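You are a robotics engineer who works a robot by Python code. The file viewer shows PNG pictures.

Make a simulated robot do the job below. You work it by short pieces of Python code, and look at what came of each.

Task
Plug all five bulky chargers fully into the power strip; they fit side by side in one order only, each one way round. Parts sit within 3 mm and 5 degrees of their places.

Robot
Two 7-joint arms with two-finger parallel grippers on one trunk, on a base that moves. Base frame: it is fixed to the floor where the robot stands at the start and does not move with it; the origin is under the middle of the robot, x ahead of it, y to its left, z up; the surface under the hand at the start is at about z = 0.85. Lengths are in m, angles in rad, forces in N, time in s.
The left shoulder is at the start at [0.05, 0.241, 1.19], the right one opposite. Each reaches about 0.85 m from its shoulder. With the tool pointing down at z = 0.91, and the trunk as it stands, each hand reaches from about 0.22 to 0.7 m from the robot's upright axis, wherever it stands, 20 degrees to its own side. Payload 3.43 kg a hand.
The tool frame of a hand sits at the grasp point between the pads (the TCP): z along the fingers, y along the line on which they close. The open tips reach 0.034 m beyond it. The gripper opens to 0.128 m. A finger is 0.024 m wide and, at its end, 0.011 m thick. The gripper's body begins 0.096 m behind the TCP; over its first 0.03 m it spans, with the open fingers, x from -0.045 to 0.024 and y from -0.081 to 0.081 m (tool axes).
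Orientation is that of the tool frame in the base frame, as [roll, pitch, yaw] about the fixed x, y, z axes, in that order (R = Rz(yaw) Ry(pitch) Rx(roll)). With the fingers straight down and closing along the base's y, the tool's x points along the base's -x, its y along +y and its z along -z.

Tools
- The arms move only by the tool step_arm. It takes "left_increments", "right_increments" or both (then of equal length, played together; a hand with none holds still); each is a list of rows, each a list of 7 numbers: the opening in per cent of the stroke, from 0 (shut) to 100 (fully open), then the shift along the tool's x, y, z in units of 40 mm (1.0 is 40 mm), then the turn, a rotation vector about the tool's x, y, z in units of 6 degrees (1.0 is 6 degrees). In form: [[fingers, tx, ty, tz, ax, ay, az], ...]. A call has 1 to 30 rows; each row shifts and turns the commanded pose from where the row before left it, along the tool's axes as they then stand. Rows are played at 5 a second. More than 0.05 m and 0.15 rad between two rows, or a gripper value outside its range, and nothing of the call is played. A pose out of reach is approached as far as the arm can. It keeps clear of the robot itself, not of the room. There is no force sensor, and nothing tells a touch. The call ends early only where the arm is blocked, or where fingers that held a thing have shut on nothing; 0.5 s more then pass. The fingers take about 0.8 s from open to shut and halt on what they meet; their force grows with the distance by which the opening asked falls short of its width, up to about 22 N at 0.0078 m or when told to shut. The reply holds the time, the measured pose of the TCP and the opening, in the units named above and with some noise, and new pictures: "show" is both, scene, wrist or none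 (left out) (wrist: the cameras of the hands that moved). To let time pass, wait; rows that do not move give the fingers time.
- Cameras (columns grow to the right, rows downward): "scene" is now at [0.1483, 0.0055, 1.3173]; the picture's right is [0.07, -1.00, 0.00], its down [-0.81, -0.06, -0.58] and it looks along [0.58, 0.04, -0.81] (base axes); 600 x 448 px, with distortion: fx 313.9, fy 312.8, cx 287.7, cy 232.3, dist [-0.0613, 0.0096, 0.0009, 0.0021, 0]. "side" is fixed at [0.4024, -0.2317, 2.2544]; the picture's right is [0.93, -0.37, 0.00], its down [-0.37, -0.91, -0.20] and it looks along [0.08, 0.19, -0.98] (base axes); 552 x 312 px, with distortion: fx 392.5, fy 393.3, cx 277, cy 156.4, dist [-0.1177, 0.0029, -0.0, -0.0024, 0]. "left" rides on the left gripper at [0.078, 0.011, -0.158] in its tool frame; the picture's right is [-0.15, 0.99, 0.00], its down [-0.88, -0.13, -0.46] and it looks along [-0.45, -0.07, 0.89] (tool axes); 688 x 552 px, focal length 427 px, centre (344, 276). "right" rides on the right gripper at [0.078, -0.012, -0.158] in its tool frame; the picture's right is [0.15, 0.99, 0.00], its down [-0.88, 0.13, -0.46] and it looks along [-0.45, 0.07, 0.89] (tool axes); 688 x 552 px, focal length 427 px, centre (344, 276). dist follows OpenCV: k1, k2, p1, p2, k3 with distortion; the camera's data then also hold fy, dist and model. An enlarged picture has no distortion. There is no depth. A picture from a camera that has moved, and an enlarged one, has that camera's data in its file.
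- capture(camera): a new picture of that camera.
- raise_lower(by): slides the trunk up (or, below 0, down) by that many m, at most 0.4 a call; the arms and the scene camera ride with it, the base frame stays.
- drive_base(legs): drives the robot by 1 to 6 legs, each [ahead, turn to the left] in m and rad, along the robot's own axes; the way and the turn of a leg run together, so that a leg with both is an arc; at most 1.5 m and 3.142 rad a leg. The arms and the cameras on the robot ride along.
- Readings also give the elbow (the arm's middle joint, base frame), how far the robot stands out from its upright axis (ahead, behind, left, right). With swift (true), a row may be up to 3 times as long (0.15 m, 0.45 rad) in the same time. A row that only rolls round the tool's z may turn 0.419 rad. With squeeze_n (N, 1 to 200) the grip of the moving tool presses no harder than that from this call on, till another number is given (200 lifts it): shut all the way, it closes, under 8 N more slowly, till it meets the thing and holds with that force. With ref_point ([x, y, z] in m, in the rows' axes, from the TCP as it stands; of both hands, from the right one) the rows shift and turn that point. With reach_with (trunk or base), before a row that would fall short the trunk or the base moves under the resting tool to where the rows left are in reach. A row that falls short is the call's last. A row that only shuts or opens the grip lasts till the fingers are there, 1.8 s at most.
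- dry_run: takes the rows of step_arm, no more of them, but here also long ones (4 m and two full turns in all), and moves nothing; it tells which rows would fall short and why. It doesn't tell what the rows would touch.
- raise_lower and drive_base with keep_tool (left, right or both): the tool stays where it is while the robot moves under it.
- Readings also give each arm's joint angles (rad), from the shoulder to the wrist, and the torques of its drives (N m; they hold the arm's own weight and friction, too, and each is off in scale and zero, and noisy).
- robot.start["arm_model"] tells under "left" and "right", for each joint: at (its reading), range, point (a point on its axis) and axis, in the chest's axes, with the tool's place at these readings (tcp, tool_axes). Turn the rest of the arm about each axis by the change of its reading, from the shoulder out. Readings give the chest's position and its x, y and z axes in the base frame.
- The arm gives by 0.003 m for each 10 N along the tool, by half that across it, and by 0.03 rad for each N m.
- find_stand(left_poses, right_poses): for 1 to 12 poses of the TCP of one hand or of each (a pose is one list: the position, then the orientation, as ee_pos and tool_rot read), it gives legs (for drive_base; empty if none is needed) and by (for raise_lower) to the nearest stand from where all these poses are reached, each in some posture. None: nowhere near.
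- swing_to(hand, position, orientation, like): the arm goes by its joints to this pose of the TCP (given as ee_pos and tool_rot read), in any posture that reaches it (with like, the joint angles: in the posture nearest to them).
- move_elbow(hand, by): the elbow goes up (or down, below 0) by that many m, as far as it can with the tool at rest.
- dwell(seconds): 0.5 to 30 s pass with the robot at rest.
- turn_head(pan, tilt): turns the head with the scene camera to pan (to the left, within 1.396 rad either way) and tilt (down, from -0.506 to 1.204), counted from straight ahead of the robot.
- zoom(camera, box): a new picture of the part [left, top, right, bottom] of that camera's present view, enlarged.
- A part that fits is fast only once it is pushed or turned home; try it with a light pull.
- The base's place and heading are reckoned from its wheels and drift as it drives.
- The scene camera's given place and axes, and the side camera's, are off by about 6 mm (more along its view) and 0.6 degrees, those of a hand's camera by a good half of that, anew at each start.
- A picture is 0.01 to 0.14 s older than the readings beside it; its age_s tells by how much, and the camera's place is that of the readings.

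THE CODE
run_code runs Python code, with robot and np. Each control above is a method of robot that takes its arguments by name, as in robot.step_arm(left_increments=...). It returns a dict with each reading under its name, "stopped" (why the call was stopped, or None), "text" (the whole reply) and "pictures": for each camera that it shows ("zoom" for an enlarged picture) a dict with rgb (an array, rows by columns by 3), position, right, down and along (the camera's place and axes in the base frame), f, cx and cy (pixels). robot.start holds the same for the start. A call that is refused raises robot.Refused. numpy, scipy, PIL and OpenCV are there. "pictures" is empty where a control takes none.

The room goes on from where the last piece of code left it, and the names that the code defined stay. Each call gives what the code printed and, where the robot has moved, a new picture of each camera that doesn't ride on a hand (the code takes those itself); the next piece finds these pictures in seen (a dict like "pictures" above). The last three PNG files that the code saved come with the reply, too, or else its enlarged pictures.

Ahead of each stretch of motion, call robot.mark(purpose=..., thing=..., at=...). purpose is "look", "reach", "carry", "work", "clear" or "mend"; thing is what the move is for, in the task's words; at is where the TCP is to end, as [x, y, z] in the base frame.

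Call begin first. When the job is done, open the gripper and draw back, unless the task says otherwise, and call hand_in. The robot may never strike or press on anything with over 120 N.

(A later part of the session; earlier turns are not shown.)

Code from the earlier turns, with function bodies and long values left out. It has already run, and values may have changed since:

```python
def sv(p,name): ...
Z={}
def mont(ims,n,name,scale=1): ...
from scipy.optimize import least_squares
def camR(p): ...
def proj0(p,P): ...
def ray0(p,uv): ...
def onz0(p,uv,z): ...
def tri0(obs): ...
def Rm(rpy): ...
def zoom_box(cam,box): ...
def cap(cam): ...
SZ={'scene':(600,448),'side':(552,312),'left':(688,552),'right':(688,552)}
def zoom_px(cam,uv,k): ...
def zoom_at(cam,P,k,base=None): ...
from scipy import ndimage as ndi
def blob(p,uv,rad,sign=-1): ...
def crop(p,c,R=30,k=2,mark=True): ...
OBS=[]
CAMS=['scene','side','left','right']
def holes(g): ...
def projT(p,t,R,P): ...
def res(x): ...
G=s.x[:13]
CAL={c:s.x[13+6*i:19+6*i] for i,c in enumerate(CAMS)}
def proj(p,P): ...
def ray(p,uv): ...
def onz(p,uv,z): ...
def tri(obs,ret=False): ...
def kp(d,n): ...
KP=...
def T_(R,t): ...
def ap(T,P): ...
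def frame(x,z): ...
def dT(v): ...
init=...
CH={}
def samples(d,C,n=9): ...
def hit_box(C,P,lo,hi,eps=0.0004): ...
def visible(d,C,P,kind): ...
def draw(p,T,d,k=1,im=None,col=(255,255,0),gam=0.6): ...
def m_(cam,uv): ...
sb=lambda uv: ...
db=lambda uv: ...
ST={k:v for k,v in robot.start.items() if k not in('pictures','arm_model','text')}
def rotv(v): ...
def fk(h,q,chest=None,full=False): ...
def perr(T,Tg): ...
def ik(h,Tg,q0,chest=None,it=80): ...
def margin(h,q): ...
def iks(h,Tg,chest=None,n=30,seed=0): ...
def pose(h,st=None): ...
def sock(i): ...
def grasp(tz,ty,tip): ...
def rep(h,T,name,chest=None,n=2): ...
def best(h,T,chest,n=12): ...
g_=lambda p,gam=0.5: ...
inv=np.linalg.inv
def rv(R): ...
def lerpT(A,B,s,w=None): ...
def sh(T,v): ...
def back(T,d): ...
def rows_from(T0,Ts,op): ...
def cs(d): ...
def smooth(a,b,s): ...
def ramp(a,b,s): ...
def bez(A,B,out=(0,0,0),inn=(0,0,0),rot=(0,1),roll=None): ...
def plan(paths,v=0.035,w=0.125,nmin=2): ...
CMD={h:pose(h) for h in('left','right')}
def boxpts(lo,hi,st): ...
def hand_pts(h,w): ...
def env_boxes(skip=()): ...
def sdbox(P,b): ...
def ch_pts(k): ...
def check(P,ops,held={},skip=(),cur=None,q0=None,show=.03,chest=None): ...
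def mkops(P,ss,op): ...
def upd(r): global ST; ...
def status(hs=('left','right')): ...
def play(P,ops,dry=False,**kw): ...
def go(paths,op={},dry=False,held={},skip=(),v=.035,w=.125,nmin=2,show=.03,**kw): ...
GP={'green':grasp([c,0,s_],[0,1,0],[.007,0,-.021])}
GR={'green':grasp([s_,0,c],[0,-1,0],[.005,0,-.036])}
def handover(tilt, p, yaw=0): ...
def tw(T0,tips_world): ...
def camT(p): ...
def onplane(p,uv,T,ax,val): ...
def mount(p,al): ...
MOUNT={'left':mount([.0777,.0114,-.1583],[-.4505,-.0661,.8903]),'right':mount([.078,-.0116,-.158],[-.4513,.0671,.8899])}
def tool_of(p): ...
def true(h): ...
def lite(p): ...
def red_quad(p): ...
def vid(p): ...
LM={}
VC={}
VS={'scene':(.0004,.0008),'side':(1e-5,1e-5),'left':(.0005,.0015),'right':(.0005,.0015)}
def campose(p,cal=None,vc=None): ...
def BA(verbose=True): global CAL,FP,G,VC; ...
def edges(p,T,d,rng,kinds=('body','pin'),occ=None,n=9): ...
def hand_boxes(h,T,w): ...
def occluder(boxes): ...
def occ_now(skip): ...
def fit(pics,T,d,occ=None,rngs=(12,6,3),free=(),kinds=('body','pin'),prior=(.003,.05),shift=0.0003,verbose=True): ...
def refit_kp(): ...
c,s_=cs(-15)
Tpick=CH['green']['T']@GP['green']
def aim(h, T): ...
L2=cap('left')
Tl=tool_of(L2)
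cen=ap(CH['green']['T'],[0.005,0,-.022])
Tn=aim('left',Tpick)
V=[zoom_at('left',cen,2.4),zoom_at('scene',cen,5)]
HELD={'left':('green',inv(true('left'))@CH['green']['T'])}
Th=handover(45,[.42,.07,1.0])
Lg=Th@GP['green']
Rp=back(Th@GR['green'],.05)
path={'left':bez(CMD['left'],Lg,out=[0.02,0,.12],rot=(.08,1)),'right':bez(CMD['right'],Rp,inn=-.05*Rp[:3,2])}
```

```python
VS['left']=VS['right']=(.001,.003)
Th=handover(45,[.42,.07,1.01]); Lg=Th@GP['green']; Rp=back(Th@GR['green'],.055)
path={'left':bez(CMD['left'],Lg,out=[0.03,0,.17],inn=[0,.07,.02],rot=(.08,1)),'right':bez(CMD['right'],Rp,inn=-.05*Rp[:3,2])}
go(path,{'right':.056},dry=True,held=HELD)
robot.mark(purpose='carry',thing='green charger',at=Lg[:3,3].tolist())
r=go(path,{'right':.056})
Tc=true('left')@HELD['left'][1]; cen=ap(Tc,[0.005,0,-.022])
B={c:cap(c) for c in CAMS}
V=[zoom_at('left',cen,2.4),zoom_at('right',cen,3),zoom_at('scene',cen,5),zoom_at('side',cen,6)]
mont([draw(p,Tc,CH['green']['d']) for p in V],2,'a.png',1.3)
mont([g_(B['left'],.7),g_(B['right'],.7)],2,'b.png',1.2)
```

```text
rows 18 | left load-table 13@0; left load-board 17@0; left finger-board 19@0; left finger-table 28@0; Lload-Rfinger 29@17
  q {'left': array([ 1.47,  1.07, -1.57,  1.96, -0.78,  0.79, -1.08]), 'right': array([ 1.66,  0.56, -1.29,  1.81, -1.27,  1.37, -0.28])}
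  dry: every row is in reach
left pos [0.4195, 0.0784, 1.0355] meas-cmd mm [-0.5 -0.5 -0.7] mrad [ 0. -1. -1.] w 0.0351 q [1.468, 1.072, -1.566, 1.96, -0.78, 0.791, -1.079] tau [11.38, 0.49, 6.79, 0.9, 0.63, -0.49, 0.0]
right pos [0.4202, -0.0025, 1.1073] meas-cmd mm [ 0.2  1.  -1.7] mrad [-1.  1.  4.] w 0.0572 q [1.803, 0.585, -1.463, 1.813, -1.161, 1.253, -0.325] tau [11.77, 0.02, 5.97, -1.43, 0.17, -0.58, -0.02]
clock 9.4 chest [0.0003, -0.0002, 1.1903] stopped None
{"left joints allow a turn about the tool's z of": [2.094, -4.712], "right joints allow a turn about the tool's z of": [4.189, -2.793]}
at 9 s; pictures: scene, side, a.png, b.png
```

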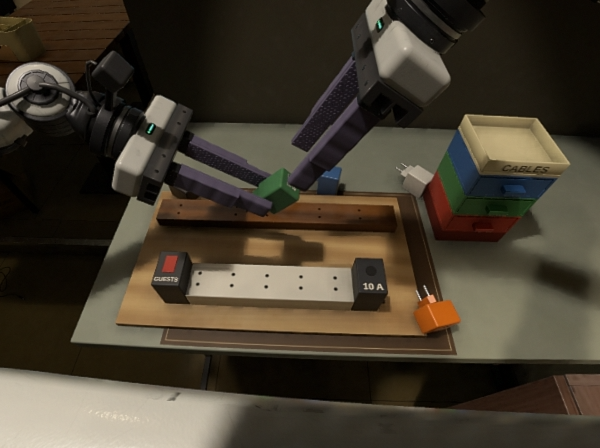

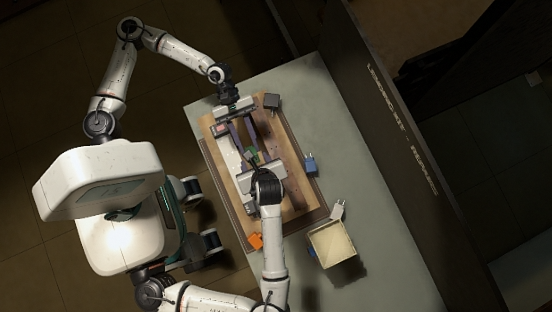

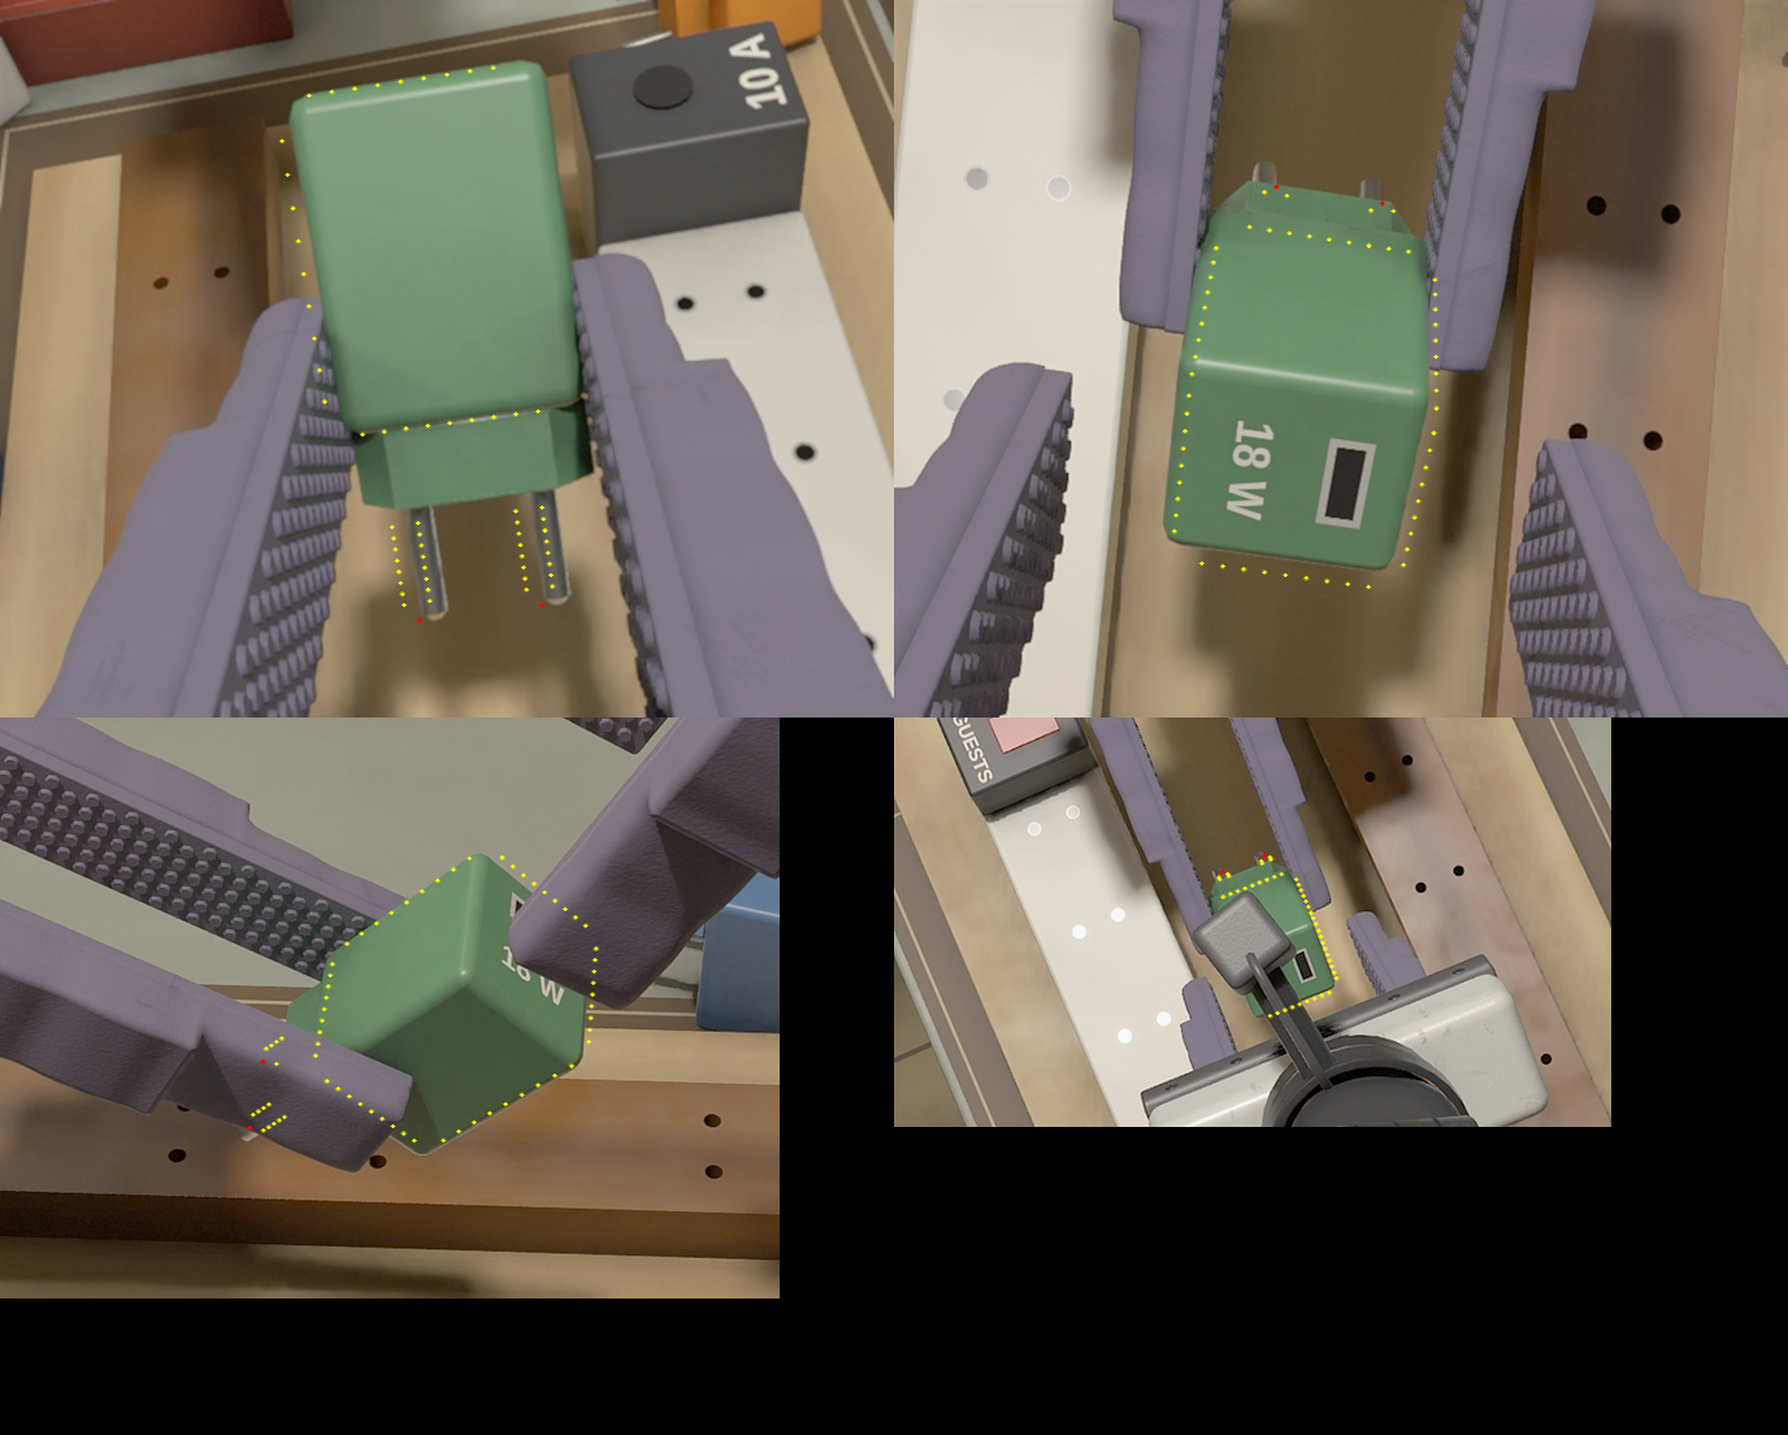

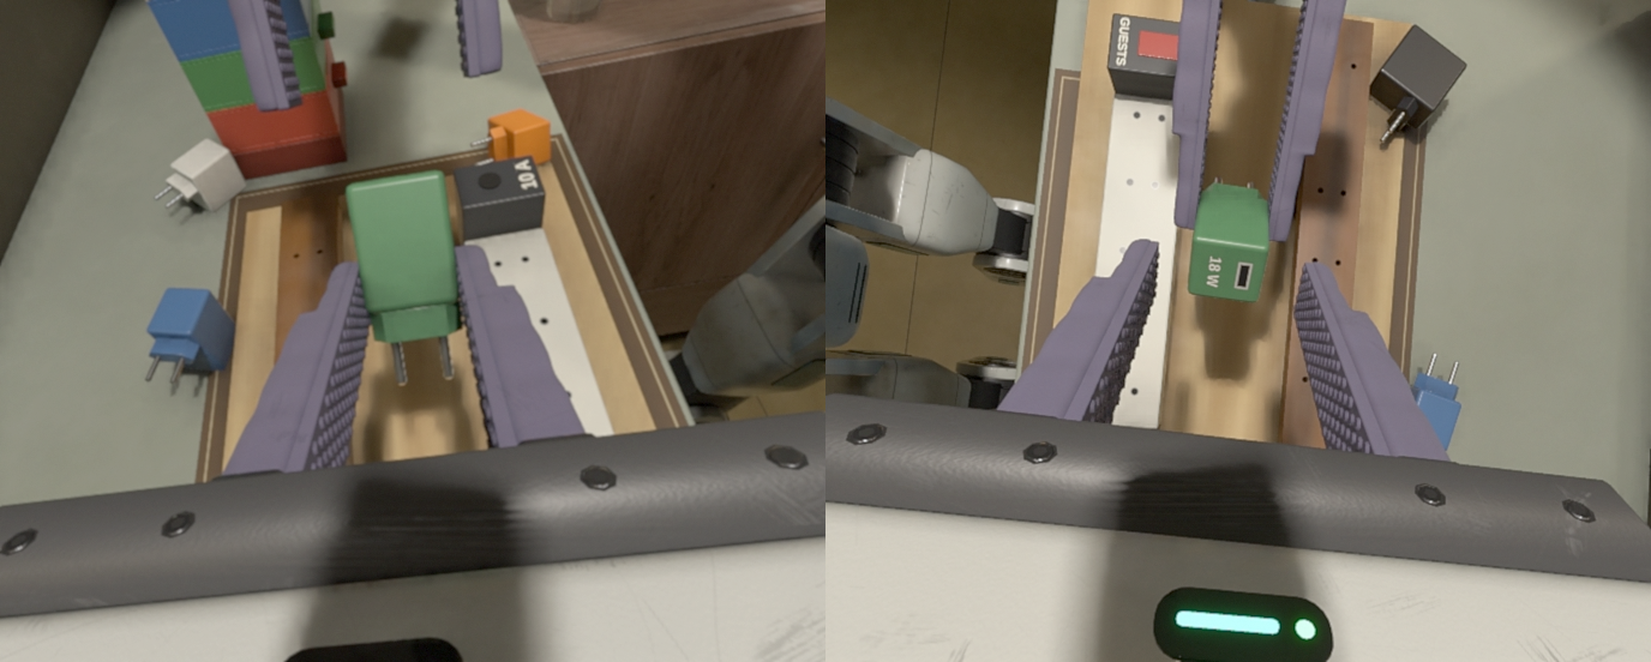

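```python
def held_boxes():
    out=[]
    for h,(k,M) in HELD.items():
        T=true(h)@M; x0,x1,a,hh,nk,pl=CH[k]['d'][:6]
        out+=[(T,[x0,-a/2,-nk-hh],[x1,a/2,-nk]),(T,[-.007,-.018,-nk],[.007,.018,0]),(T,[-.002,-.0115,0],[.002,.0115,pl])]
    return out
def see_holes(cams,mg=.0035,search=.005):
    bx=sum([hand_boxes(h,true(h),ST[h+'_gripper_width']) for h in('left','right')],[])+held_boxes()
    for h in('left','right'):
        bx+=[(true(h),[.04,-.035,-.2],[.11,.035,-.14]),(true(h),[-.05,-.05,-.29],[.05,.05,-.16])]
    bx+=[b for k,b in env_boxes([k for k,_ in HELD.values()]).items() if k not in('table','wall','board','strip','rack')]
    occ=occluder([(T,np.array(lo)-mg,np.array(hi)+mg) for T,lo,hi in bx]); crops=[]
    for cam in cams:
        base=cap(cam); t,R=campose(base); W,H=SZ[cam]; got=[]
        if any(vid(o[0])==vid(base) and o[1][0] in 'sr' and o[1][1].isdigit() for o in OBS): continue
        for n,P in holes(G).items():
            u=proj(base,P)[0]
            if ((P-t)@R)[2]<.05 or not(12<u[0]<W-12 and 12<u[1]<H-12) or occ(t,P): continue
            p=zoom_px(cam,u,6 if cam=='scene' else 4); u=proj(p,P)[0]; k=p['f']/((P-t)@R)[2]; rad=.0026*k
            g=np.log(p['rgb'].astype(float).mean(2)+8); dog=ndi.gaussian_filter(g,rad*1.1)-ndi.gaussian_filter(g,rad*.55)
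            yy,xx=np.mgrid[:g.shape[0],:g.shape[1]]; dog[np.hypot(xx-u[0],yy-u[1])>search*k]=-9
            iy,ix=np.unravel_index(np.argmax(dog),dog.shape)
            if dog[iy,ix]<.08: continue
            c=blob(p,(ix,iy),rad)
            if c is None: continue
            got.append((p,n,c,(c-u)/k))
        if got:
            med=np.median([g[3] for g in got],0); ok=[g for g in got if np.linalg.norm(g[3]-med)<.0016]
            for p,n,c,e in ok: OBS.append((lite(p),n,c,.6)); crops.append(crop(p,c,R=36,k=1))
            print(cam,[g[1] for g in ok],'dropped',len(got)-len(ok),'offset mm',(med*1000).round(2))
    return crops
cr=see_holes(['left','right','scene']); mont(cr,16,'b.png')
BA()
Tc0=Tc@dT([-.002,.001,.001,0,0,0])
Tc,_,sv_=fit(V[:3],Tc0,CH['green']['d'],occ_now(['green']),rngs=(16,8,4,3))
print(inv(Th)@Tc)
mont([draw(p,sh(Tc,v),CH['green']['d']) for p,v in zip(V,sv_)],2,'a.png',1.3)
```

```text
scene ['s1f', 'r1f', 's1n', 'r1n', 's2f', 's2n', 'r2n', 's3f', 's3n', 's4f', 'r4f', 's4n', 'r4n', 's5f', 'r5f', 's5n', 'r5n'] dropped 0 offset mm [-0.02  0.05]
G [ 355.33   52.12  898.07   38.6    52.5   150.06  -14.46  175.09   68.06   10.55  -85.46 -159.47   18.99] sd [0.88 0.68 1.79 2.   0.15] FP [11.5943  0.6519 34.1209]
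  scene [ -1.   -0.7 -16.9   0.6   1.6  -5.9]
  side [-2.4  1.1  8.2  0.7 -2.6  3.6]
  left [ 0.9  1.3  3.5 -1.3 -3.2  3.1]
  right [ 2.5  3.9 -2.7  1.2  5.4  3.8]
  left [0.3282 0.184  1.2962] 17 rms 0.17 max 0.5 [ 0.3 -0.1  0.3 -0.6 -1.1 -0.5]
  left [0.3384 0.3214 1.1159] 6 rms 0.16 max 0.3 [-0.   0.6 -0.1 -0.6  0.2 -1.2]
  right [ 0.2081 -0.1196  1.3482] 5 rms 0.22 max 0.5 [-0.1 -0.3 -0.1  1.2  0.6 -0. ]
  right [ 0.2082 -0.1196  1.3482] 16 rms 0.13 max 0.4 [-0.1 -0.1 -0.2  1.3  0.4 -0.3]
  scene [0.1483 0.0054 1.318 ] 6 rms 0.38 max 1.0 [-0.   0.   0.  -0.   0.1 -0.1]
  scene [0.1483 0.0055 1.3173] 18 rms 0.3 max 0.7 [-0.1 -0.  -0.1  0.   0.  -0. ]
  scene [0.1484 0.0055 1.3171] 17 rms 0.21 max 0.5 [ 0.1  0.   0.  -0.  -0.1  0. ]
  side [ 0.4024 -0.2317  2.2544] 22 rms 0.47 max 1.8 [-0.  0.  0.  0. -0.  0.]
  fingers 0.32
  fit [('left', 62, 0.6, [0.1, -0.4, -0.0]), ('right', 41, 0.17, [0.0, 1.8, 2.6]), ('scene', 29, 0.35, [-0.5, 0.1, 0.0])]
[[ 1.      0.0016  0.0018  0.0004]
 [-0.0016  1.      0.0039  0.0007]
 [-0.0018 -0.0039  1.     -0.002 ]
 [ 0.      0.      0.      1.    ]]
at 9 s; pictures: b.png, a.png
```

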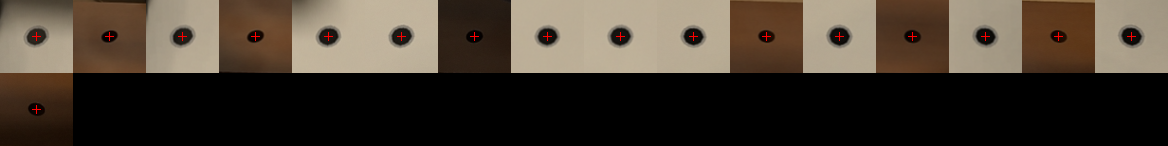

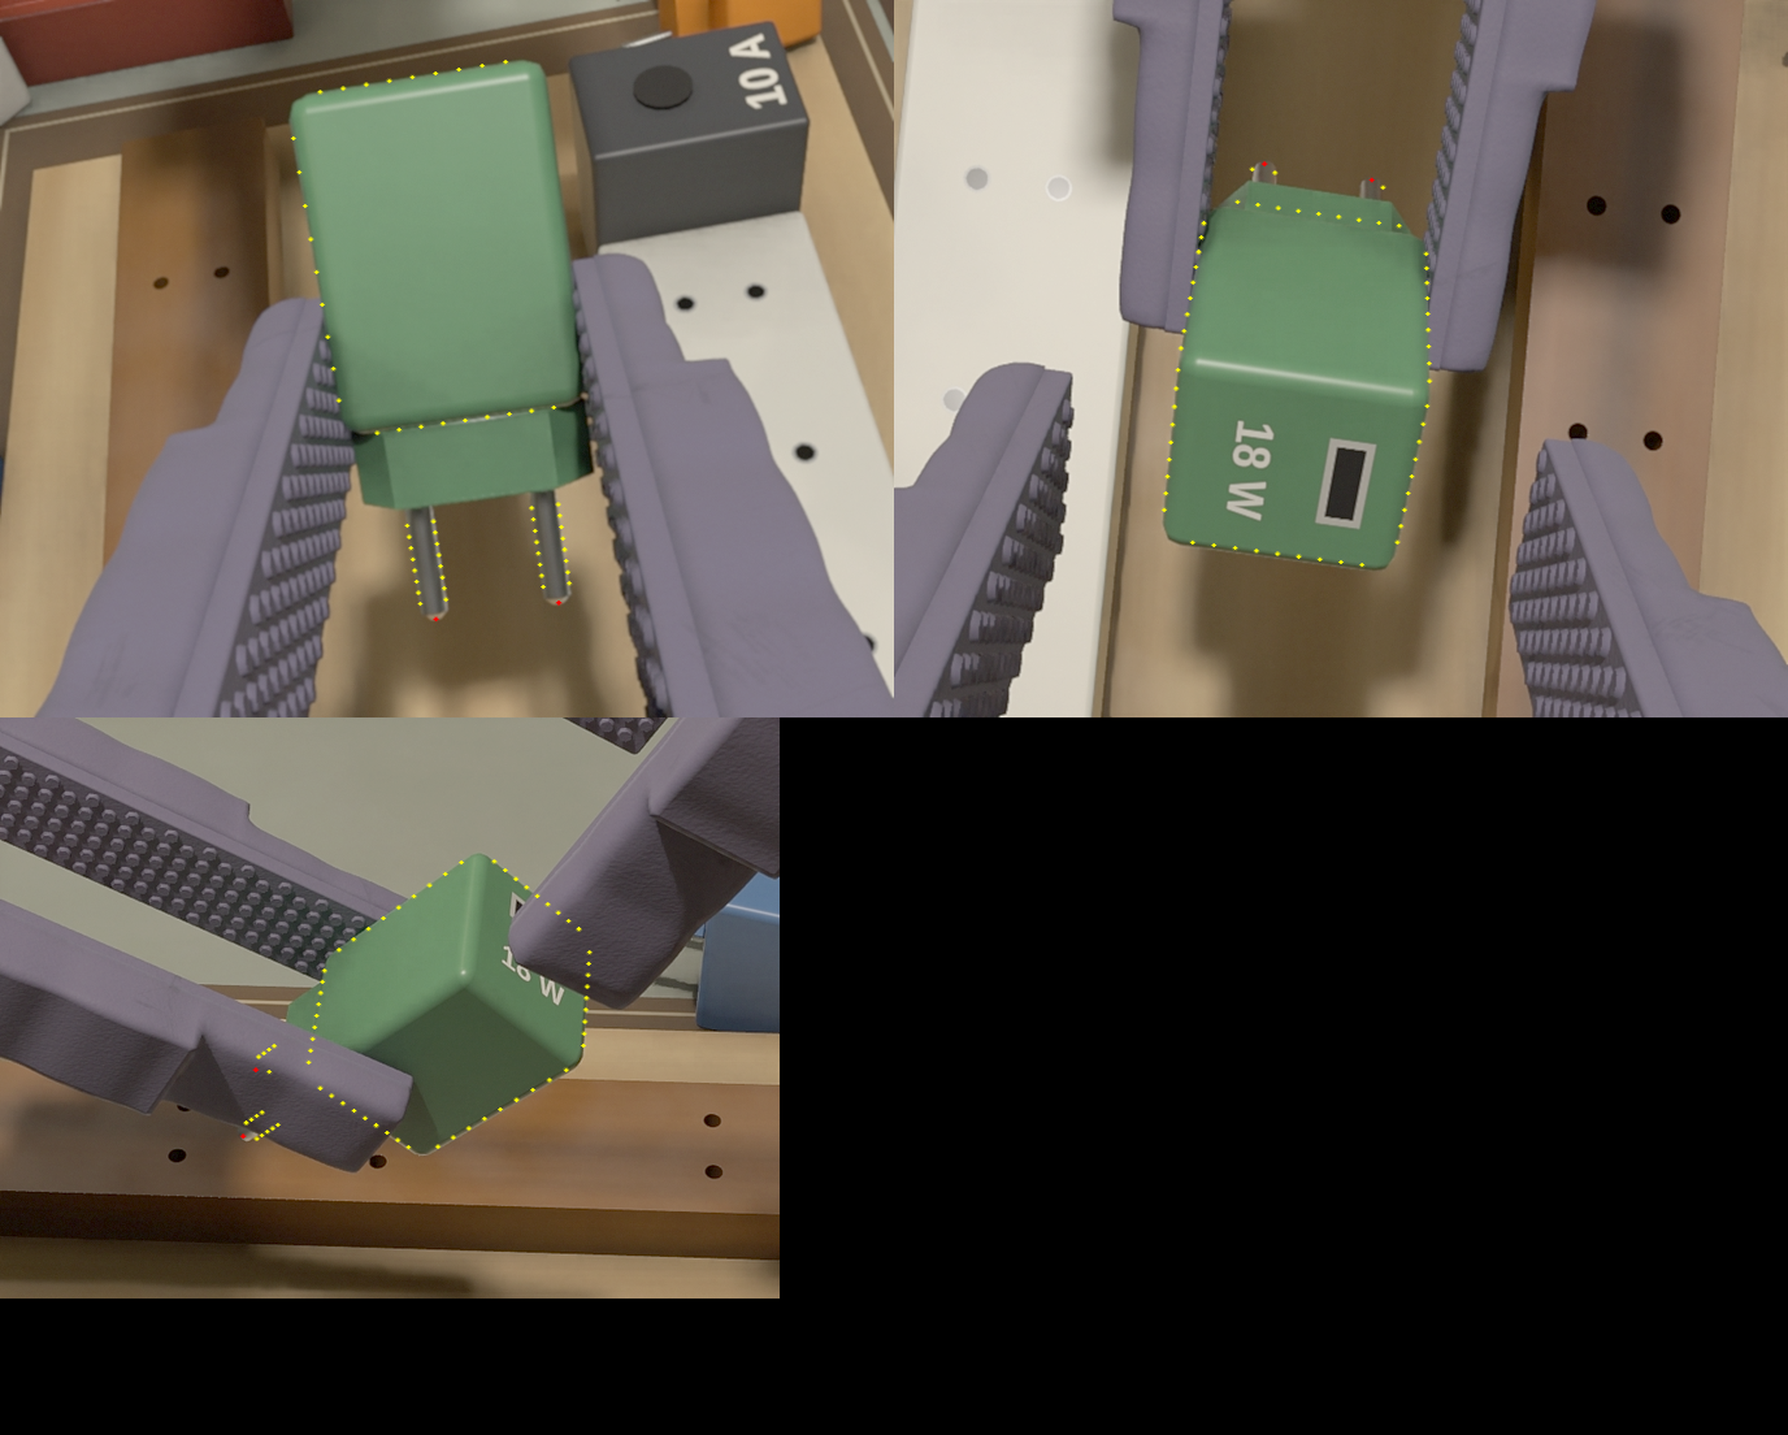

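```python
def see_holes(cams,mg=.002,search=.007):
    TT={h:true(h) for h in('left','right')}
    bx=sum([hand_boxes(h,TT[h],ST[h+'_gripper_width']) for h in TT],[])+held_boxes()
    bx+=[b for k,b in env_boxes([k for k,_ in HELD.values()]).items() if k not in('table','wall','board','strip','rack')]
    crops=[]
    for cam in cams:
        ex=sum([[(TT[h],[.05,-.03,-.19],[.105,.03,-.15]),(TT[h],[-.045,-.045,-.29],[.045,.045,-.16])] for h in TT if h!=cam],[])
        occ=occluder([(T,np.array(lo)-mg,np.array(hi)+mg) for T,lo,hi in bx+ex])
        base=cap(cam); t,R=campose(base); W,H=SZ[cam]; got=[]
        if any(vid(o[0])==vid(base) and o[1][0] in 'sr' and o[1][1].isdigit() for o in OBS): continue
        for n,P in holes(G).items():
            u=proj(base,P)[0]
            if ((P-t)@R)[2]<.05 or not(12<u[0]<W-12 and 12<u[1]<H-12) or occ(t,P): continue
            p=zoom_px(cam,u,6 if cam=='scene' else 4); u=proj(p,P)[0]; k=p['f']/((P-t)@R)[2]; rad=.0026*k
            g=np.log(p['rgb'].astype(float).mean(2)+8); dog=ndi.gaussian_filter(g,rad*1.1)-ndi.gaussian_filter(g,rad*.55)
            yy,xx=np.mgrid[:g.shape[0],:g.shape[1]]; dog[np.hypot(xx-u[0],yy-u[1])>search*k]=-9
            iy,ix=np.unravel_index(np.argmax(dog),dog.shape)
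            if dog[iy,ix]<.08: continue
            c=blob(p,(ix,iy),rad)
            if c is None: continue
            got.append((p,n,c,(c-u)/k))
        if got:
            med=np.median([g[3] for g in got],0); ok=[g for g in got if np.linalg.norm(g[3]-med)<.002]
            for p,n,c,e in ok: OBS.append((lite(p),n,c,.6)); crops.append(crop(p,c,R=36,k=1))
            print(cam,[g[1] for g in ok],'dropped',len(got)-len(ok),'offset mm',(med*1000).round(2))
    return crops
cr=see_holes(['left','right']); mont(cr,16,'b.png')
BA()
Tc,_,sv_=fit(V[:3],Tc,CH['green']['d'],occ_now(['green']),rngs=(16,8,4,3))
print(inv(Th)@Tc)
```

```text
left ['r5f', 's5n', 'r5n'] dropped 0 offset mm [ 1.42 -2.2 ]
right ['s1n', 'r2f', 's2n', 'r2n'] dropped 0 offset mm [-0.55 -1.35]
G [ 354.88   52.16  899.17   37.86   52.44  149.87  -14.41  174.87   67.98   10.54  -85.36 -159.28   18.97] sd [0.68 0.57 1.44 1.78 0.14] FP [11.6227  0.794  33.83  ]
  scene [ -1.2  -0.8 -17.5   0.6   2.1  -5.3]
  side [-2.5  1.2  8.7  0.8 -3.   4.4]
  left [ 1.   1.4  2.7 -2.  -3.7  2.9]
  right [ 2.6  4.  -3.5  1.   5.   3.9]
  left [0.3282 0.184  1.2962] 17 rms 0.17 max 0.5 [ 0.1 -0.2  0.4 -0.  -1.1  0.2]
  left [0.3384 0.3214 1.1159] 6 rms 0.16 max 0.3 [-0.2  0.4 -0.1 -0.3 -0.1 -1. ]
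  left [0.4077 0.176  1.183 ] 3 rms 0.13 max 0.3 [-0.2  0.5 -0.4 -1.7 -1.  -1.2]
  right [ 0.2081 -0.1196  1.3482] 5 rms 0.23 max 0.5 [-0.1 -0.3 -0.1  1.4  0.9 -0. ]
  right [ 0.2082 -0.1196  1.3482] 16 rms 0.13 max 0.4 [ 0.1 -0.3 -0.1  1.5  0.6  0.2]
  right [ 0.4087 -0.0139  1.2843] 4 rms 0.28 max 0.4 [ 0.1  0.6 -0.3 -1.1  0.2 -0.1]
  scene [0.1483 0.0054 1.318 ] 6 rms 0.39 max 1.0 [-0.   0.   0.  -0.   0.  -0.1]
  scene [0.1483 0.0055 1.3173] 18 rms 0.3 max 0.7 [-0.1 -0.  -0.1  0.   0.1 -0. ]
  scene [0.1484 0.0055 1.3171] 17 rms 0.21 max 0.5 [ 0.1  0.   0.   0.  -0.1  0.1]
  side [ 0.4024 -0.2317  2.2544] 22 rms 0.47 max 1.7 [-0.  0.  0.  0. -0.  0.]
  fingers 0.33
  fit [('left', 56, 0.5, [0.3, 0.1, -0.1]), ('right', 42, 0.18, [-0.0, 0.0, 3.3]), ('scene', 29, 0.35, [-0.8, -0.4, 0.0])]
[[ 1.      0.0004  0.0019 -0.0002]
 [-0.0004  1.      0.0056  0.0004]
 [-0.0019 -0.0056  1.     -0.0017]
 [ 0.      0.      0.      1.    ]]
at 9 s; pictures: b.png
```

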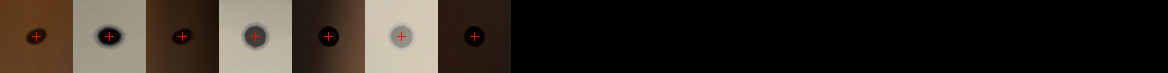

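```python
def hand_boxes(h,T,w):
    return [(T,[-.012,w/2,-.03],[.012,w/2+.012,.034]),(T,[-.012,-w/2-.012,-.03],[.012,-w/2,.034]),(T,[-.012,w/2,-.1],[.012,w/2+.019,.002]),(T,[-.012,-w/2-.019,-.1],[.012,-w/2,.002]),(T,[-.045,-.082,-.16],[.024,.082,-.096])]
def fit(pics,T,d,occ=None,rngs=(12,6,3),free=(),kinds=('body','pin'),prior=(.003,.05),shift=0.0003,verbose=True,dsig=.0004):
    d=np.array(d,float); free=list(free); T0=T; d0=d.copy(); x=np.zeros(6+len(free)+3*len(pics))
    def unp(x):
        dd=d0.copy(); dd[free]+=x[6:6+len(free)]; return T0@dT(x),dd,x[6+len(free):].reshape(-1,3)
    cp=[campose(p) for p in pics]; shf=np.broadcast_to(shift,(len(pics),))
    for rng in rngs:
        T,d,sv_=unp(x); E=[edges(p,sh(T,v),d,rng,kinds,occ) for p,v in zip(pics,sv_)]
        Cs=[ap(inv(T),c[0]) for c in cp]
        def pts(dd): return [np.array([S[e[0]][0] for e in Ei]).reshape(-1,3) for Ei,S in zip(E,[samples(dd,C) for C in Cs])]
        P0=pts(d); dP=[[(a-b)/1e-5 for a,b in zip(pts(d+1e-5*np.eye(len(d))[f]),P0)] for f in free]; dref=d.copy()
        def rs(x,parts=False):
            T,dd,sv_=unp(x); r=[]
            for i,(p,Ei) in enumerate(zip(pics,E)):
                if not Ei: r.append(np.zeros(0)); continue
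                P=P0[i]+sum(dP[k][i]*(dd[f]-dref[f]) for k,f in enumerate(free))
                u=projT(p,*cp[i],ap(T,P)+sv_[i]); r.append(((u-np.array([e[1] for e in Ei]))*np.array([e[2] for e in Ei])).sum(1)*np.array([e[3] for e in Ei]))
            if parts: return r
            return np.concatenate([np.concatenate(r)*wt,x[:3]/prior[0],x[3:6]/prior[1],x[6:6+len(free)]/dsig,(sv_/shf[:,None]).ravel()])
        wt=.7
        for it in range(4):
            x=least_squares(rs,x,x_scale=.001,max_nfev=6).x; wt=.7/np.sqrt(1+(np.concatenate(rs(x,True))/max(.8,rng/5))**2)
    T,d,sv_=unp(x)
    if verbose: print('  fit',[(p['cam'],len(r),float(np.median(np.abs(r)).round(2)) if len(r) else None,(v*1000).round(1).tolist()) for p,r,v in zip(pics,rs(x,True),sv_)],'dims',(d*1000).round(2))
    return T,d,sv_
Tc,dg,sv_=fit(V[:3],Tc,CH['green']['d'],occ_now(['green']),rngs=(10,6,4,3),free=(0,1,2,3,4,6))
print(inv(Th)@Tc)
def real(h,p=None):  # tool pose as the registered hand camera gives it
    p=cap(h) if p is None else p; t,R=campose(p); return T_(R,t)@inv(MOUNT[h]@dT(CAL[h]))
print('left grip in charger frame',inv(Tc)@real('left'),GP['green'],sep='\n')
Rt=Tc@GR['green']; print(check({'left':[real('left')],'right':[Rt]},{'left':[.035],'right':[.035]},skip=['green']))
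mont([draw(p,sh(Tc,v),dg) for p,v in zip(V,sv_)],2,'a.png',1.3)
```

```text
fit [('left', 56, 0.46, [0.1, -0.1, 0.2]), ('right', 49, 0.19, [0.1, 0.4, 0.0]), ('scene', 33, 0.48, [-0.2, -0.3, -0.2])] dims [-9.01 24.78 35.67 48.   11.99 19.    3.05]
[[ 1.     -0.0007  0.005   0.0002]
 [ 0.0007  1.      0.0021  0.0002]
 [-0.005  -0.0021  1.     -0.0014]
 [ 0.      0.      0.      1.    ]]
left grip in charger frame
[[-0.254   0.0033  0.9672 -0.0249]
 [ 0.0045  1.     -0.0022 -0.    ]
 [-0.9672  0.0038 -0.254  -0.0117]
 [ 0.      0.      0.      1.    ]]
[[-0.2588  0.      0.9659 -0.0248]
 [ 0.      1.      0.      0.    ]
 [-0.9659  0.     -0.2588 -0.0122]
 [ 0.      0.      0.      1.    ]]
  rows 1 | Lfinger-Rfinger 4@0
{'left': array([ 1.4698,  1.0699, -1.5652,  1.9604, -0.78  ,  0.7904, -1.077 ]), 'right': array([ 1.7403,  0.5184, -1.5278,  1.8211, -1.2555,  1.1564, -0.2816])}
at 9 s; pictures: a.png
```

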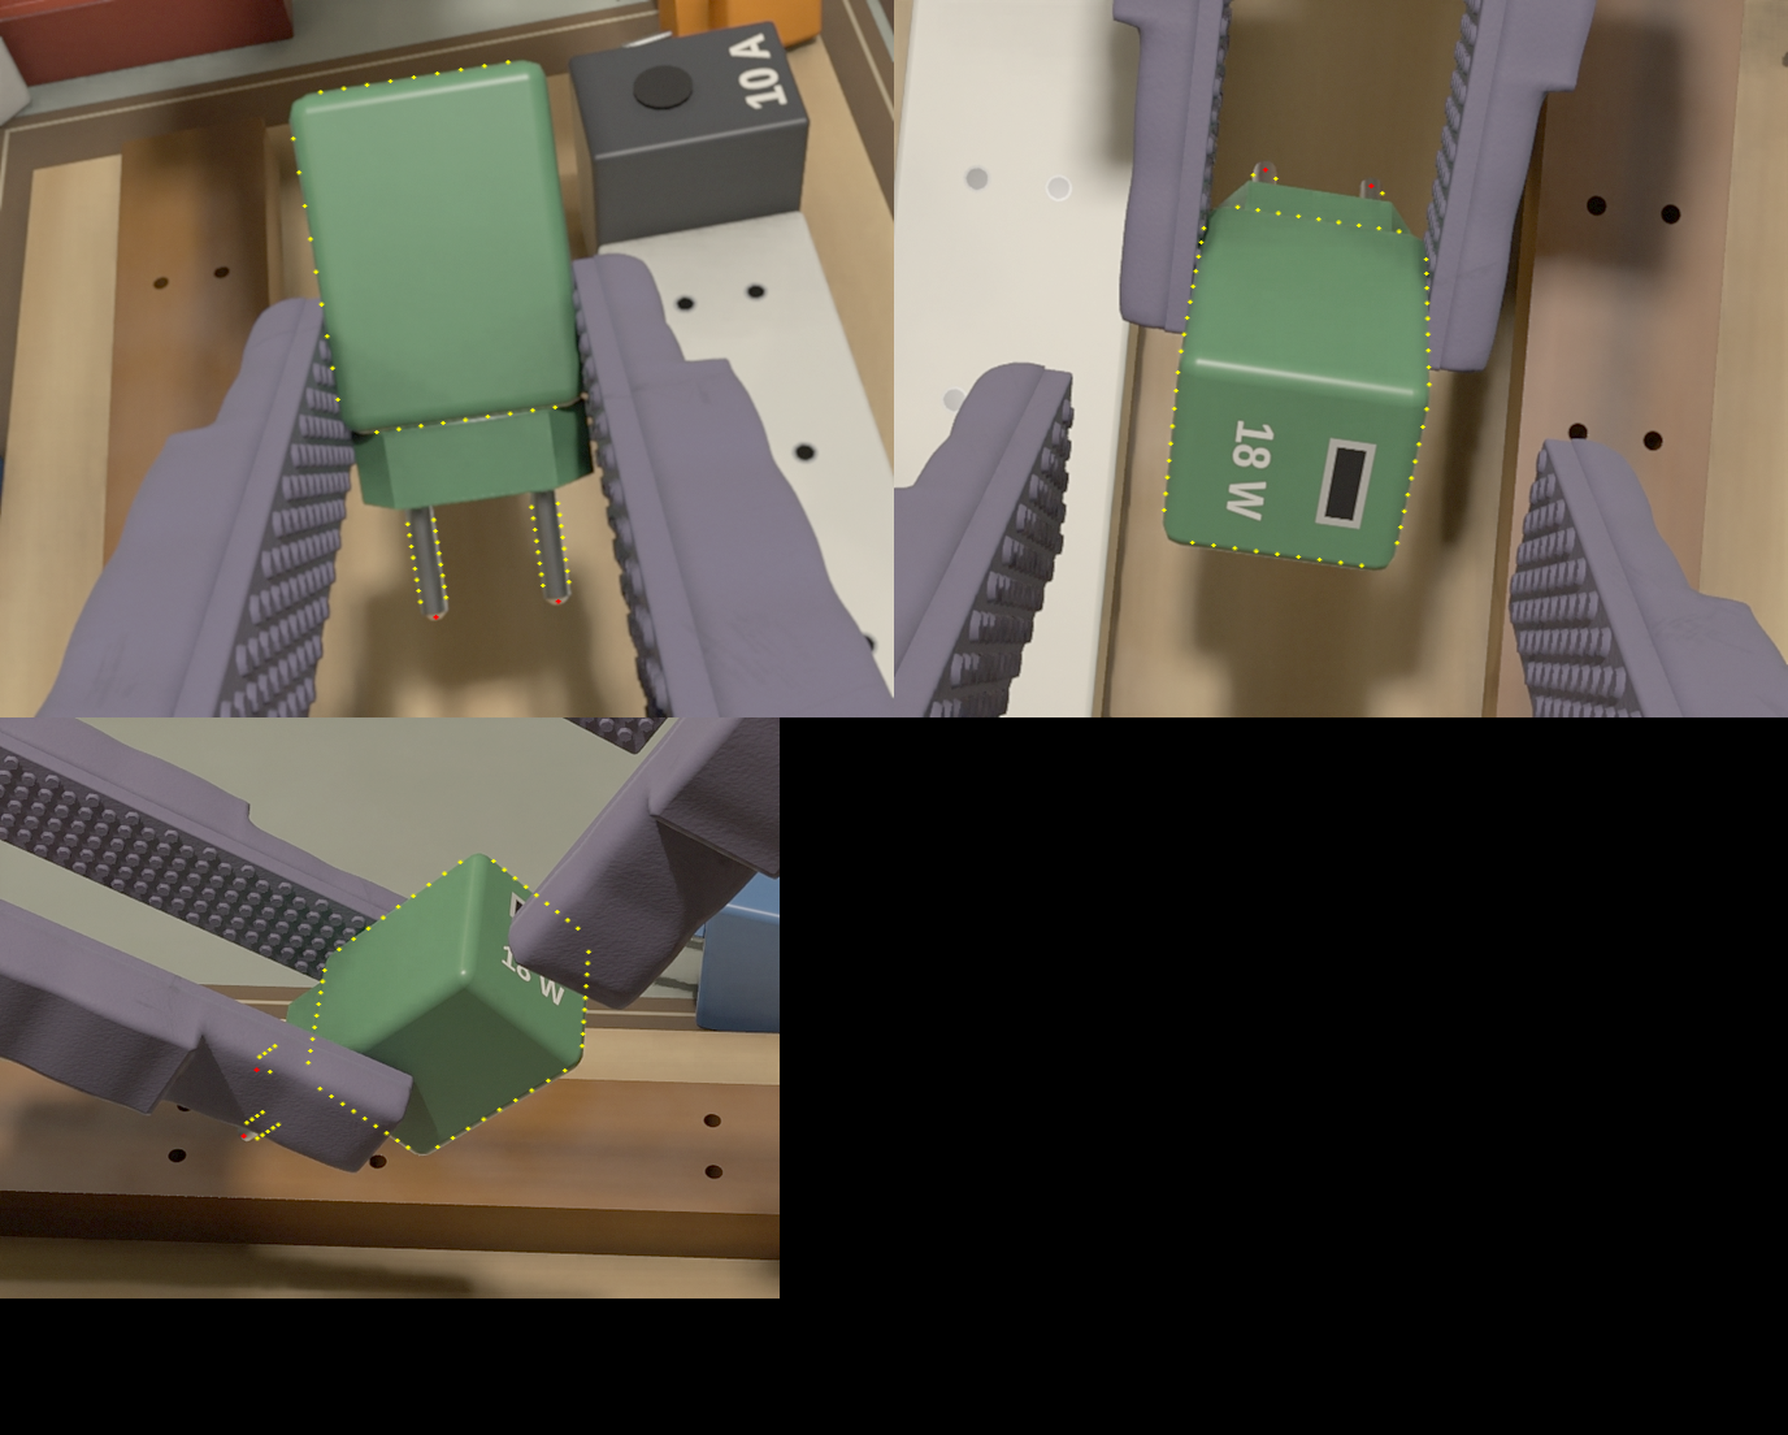

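```python
CH['green']['d']=dg; HELD={'left':('green',inv(real('left'))@Tc)}
def aim(h,T): return CMD[h]@inv(real(h))@T
Rn=aim('right',Rt); print(perr(Rt,Rn)*1000)
robot.mark(purpose='reach',thing='green charger',at=Rt[:3,3].tolist())
r=go({'right':bez(CMD['right'],Rn)},{'right':.048},v=.02)
def look_held(k,Tc,cams=('left','right','scene'),reg=True,free=(),ks={'left':2.4,'right':2.4,'scene':5,'side':6},rngs=(16,8,4,3),show=True,**kw):
    global V
    if reg: see_holes([c for c in cams if c!='side']); REG()
    x0,x1,a,hh=CH[k]['d'][:4]; cen=ap(Tc,[(x0+x1)/2*.7,0,-hh/2+.003])
    V=[]
    for c in cams:
        b=cap(c); D=np.linalg.norm(cen-b['position']); V.append(zoom_at(c,cen,float(np.clip(SZ[c][1]/(b['f']*.115/D),1,6)),b))
    T,d,sv_=fit(V,Tc,CH[k]['d'],occ_now([k]),rngs=rngs,free=free,**kw)
    if show: mont([draw(p,sh(T,v),d) for p,v in zip(V,sv_)],3 if len(V)==3 else 2,'a.png',.96 if len(V)==3 else 1.3)
    return T,d
def REG():
    # register only the new views, all else fixed
    H={**holes(G),**LM}
    for v in {vid(o[0]) for o in OBS}-set(VC):
        g=[o for o in OBS if vid(o[0])==v]
        def rs(x): return np.concatenate([(projT(p,*campose(p,None,{v:x}),H[n])[0]-c)/s for p,n,c,s in g]+[x/np.repeat(VS[v[0]],3)])
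        s=least_squares(rs,np.zeros(6),x_scale=.001,loss='soft_l1',f_scale=2.); VC[v]=s.x; print('  reg',v[0],len(g),(s.x*1000).round(1),'max',np.abs(s.fun[:-6]).max().round(1))
Tc,_=look_held('green',Tc)
print('right grip error',(perr(GR['green'],inv(Tc)@real('right'))*1000).round(1))
```

```text
[-0.2397 -0.0297  0.3477  2.1475 -0.4171 -3.6609]
right pos [0.4169, 0.0239, 1.061] meas-cmd mm [-2.8  0.8 -1.8] mrad [ 2. -0. -0.] w 0.0479 q [1.733, 0.52, -1.522, 1.831, -1.267, 1.155, -0.267] tau [12.25, 0.65, 6.3, -0.96, 0.1, -0.65, -0.03]
clock 10.9 chest [0.0003, -0.0003, 1.1903] stopped None
{"right joints allow a turn about the tool's z of": [4.189, -2.793]}
left ['r5f', 's5n'] dropped 0 offset mm [ 0.69 -1.26]
right ['s1n', 'r2f', 's2n', 'r3f'] dropped 0 offset mm [-0.43  0.21]
scene ['s1f', 'r1f', 's1n', 'r1n', 's2f', 's2n', 'r2n', 's3f', 's3n', 's4f', 'r4f', 's4n', 'r4n', 's5f', 'r5f', 's5n', 'r5n'] dropped 0 offset mm [0.07 0.02]
  reg right 4 [ 0.2  0.2 -0.5  0.8  0.7  0.1] max 0.4
  reg left 2 [-0.2  0.5 -0.4 -2.  -1.1 -1.4] max 0.2
  reg scene 17 [ 0.   0.   0.1  0.1 -0.2  0. ] max 0.7
  fit [('left', 56, 0.54, [0.0, 0.1, -0.0]), ('right', 54, 0.33, [0.1, -0.1, 0.2]), ('scene', 18, 0.13, [-0.2, -0.0, -0.2])] dims [-9.01 24.78 35.67 48.   11.99 19.    3.05]
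right grip error [-0.5  1.2  0.4  2.4  2.9  4.3]
at 11 s; pictures: scene, side, a.png
```

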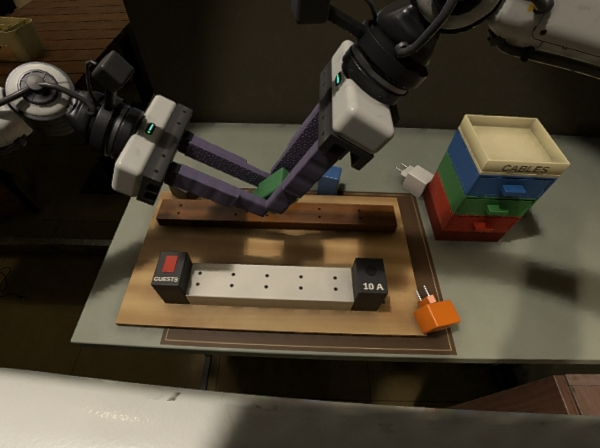

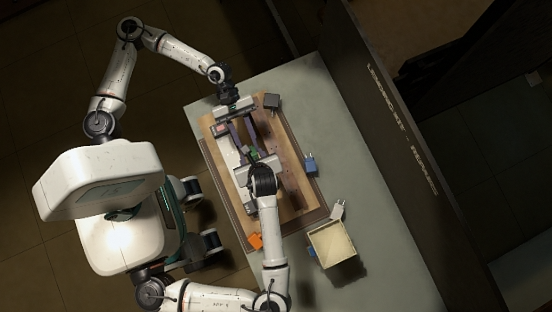

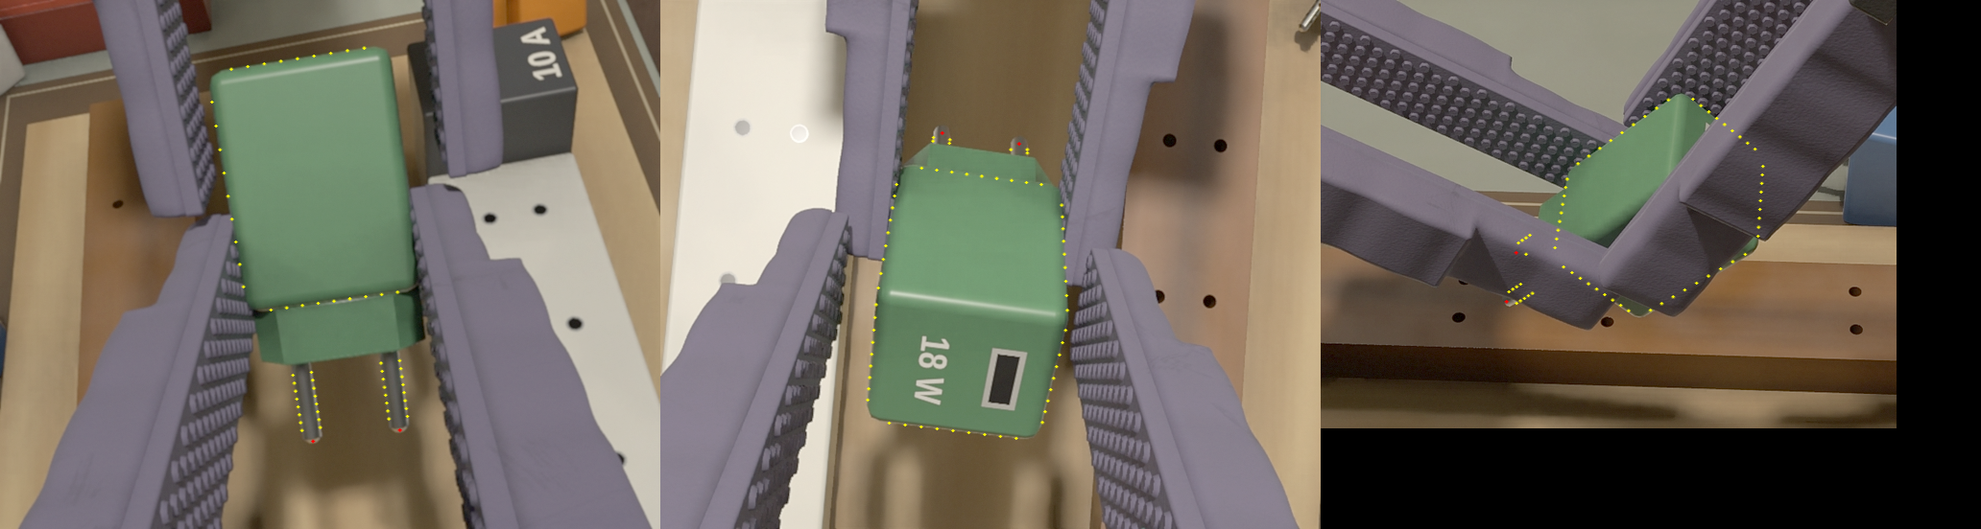

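```python
def grip(h,w,**kw): return play({h:[CMD[h]]},{h:[w]},**kw)
r=grip('right',0)
assert .032<ST['right_gripper_width']<.038
robot.mark(purpose='clear',thing='green charger',at=ST['left_ee_pos'])
r=grip('left',.056)
HELD={'right':('green',inv(GR['green']))}
Tc,_=look_held('green',real('right')@HELD['right'][1])
HELD={'right':('green',inv(real('right'))@Tc)}
print('right grip error',(perr(GR['green'],inv(HELD['right'][1]))*1000).round(1))
Rh=sh(sock(5),[0,0,.019+.006])@inv(HELD['right'][1])
Lw=T_(Rm([np.radians(8),0,0])@CMD['left'][:3,:3],[.47,.19,1.07])
path={'left':bez(CMD['left'],Lw,out=-.08*CMD['left'][:3,2]),'right':bez(CMD['right'],Rh,out=[0,-.02,0.004],inn=[0,0.005,.08],rot=(.03,.85))}
go(path,dry=True,held=HELD,show=.05)
```

```text
right pos [0.4179, 0.0229, 1.0621] meas-cmd mm [-1.8 -0.2 -0.7] mrad [ 0. -3. -1.] w 0.035 q [1.735, 0.522, -1.52, 1.833, -1.269, 1.155, -0.267] tau [12.14, -0.43, 6.36, -0.24, 0.74, -0.35, -0.04]
clock 12.2 chest [0.0003, -0.0002, 1.1903] stopped None
{"right joints allow a turn about the tool's z of": [4.189, -2.793]}
left pos [0.4192, 0.0792, 1.0356] meas-cmd mm [-0.8  0.3 -0.6] mrad [ 1. -3. -4.] w 0.0564 q [1.468, 1.068, -1.564, 1.957, -0.778, 0.794, -1.084] tau [11.25, 0.08, 6.27, 1.14, 0.58, -0.37, 0.02]
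clock 13.0 chest [0.0003, -0.0002, 1.1903] stopped None
{"left joints allow a turn about the tool's z of": [2.094, -4.712]}
left ['r5f', 'r5n'] dropped 0 offset mm [ 0.62 -1.13]
right ['s2n', 'r3f'] dropped 0 offset mm [-0.53 -0.98]
scene ['s1f', 'r1f', 's1n', 'r1n', 's2f', 's2n', 's3f', 's3n', 's4f', 'r4f', 's4n', 'r4n', 's5f', 'r5f', 's5n', 'r5n'] dropped 0 offset mm [0.02 0.03]
  reg left 2 [-0.2  0.5 -0.1 -1.6 -1.  -0.1] max 0.3
  reg right 2 [ 0.2  0.5 -0.  -1.4  1.  -1.3] max 0.1
  reg scene 16 [ 0.1 -0.   0.   0.  -0.2  0.1] max 0.8
  fit [('left', 62, 0.32, [0.1, -0.0, 0.2]), ('right', 44, 0.55, [0.1, 0.1, -0.0]), ('scene', 27, 0.33, [-0.2, -0.1, -0.2])] dims [-9.01 24.78 35.67 48.   11.99 19.    3.05]
right grip error [-0.8 -0.1  0.3  3.6 11.2  6.5]
  rows 10 | right load-10A 6@9; right load-strip 6@9; Lfinger-Rload 9@0; Lfinger-Rfinger 9@0; right finger-10A 34@9; right load-board 44@9
  q {'left': array([ 1.59,  1.12, -1.52,  1.66, -0.74,  1.2 , -1.17]), 'right': array([ 1.91,  0.18, -1.8 ,  1.85, -1.3 ,  1.6 , -0.01])}
  dry: every row is in reach
at 13 s; pictures: scene, side, a.png
```

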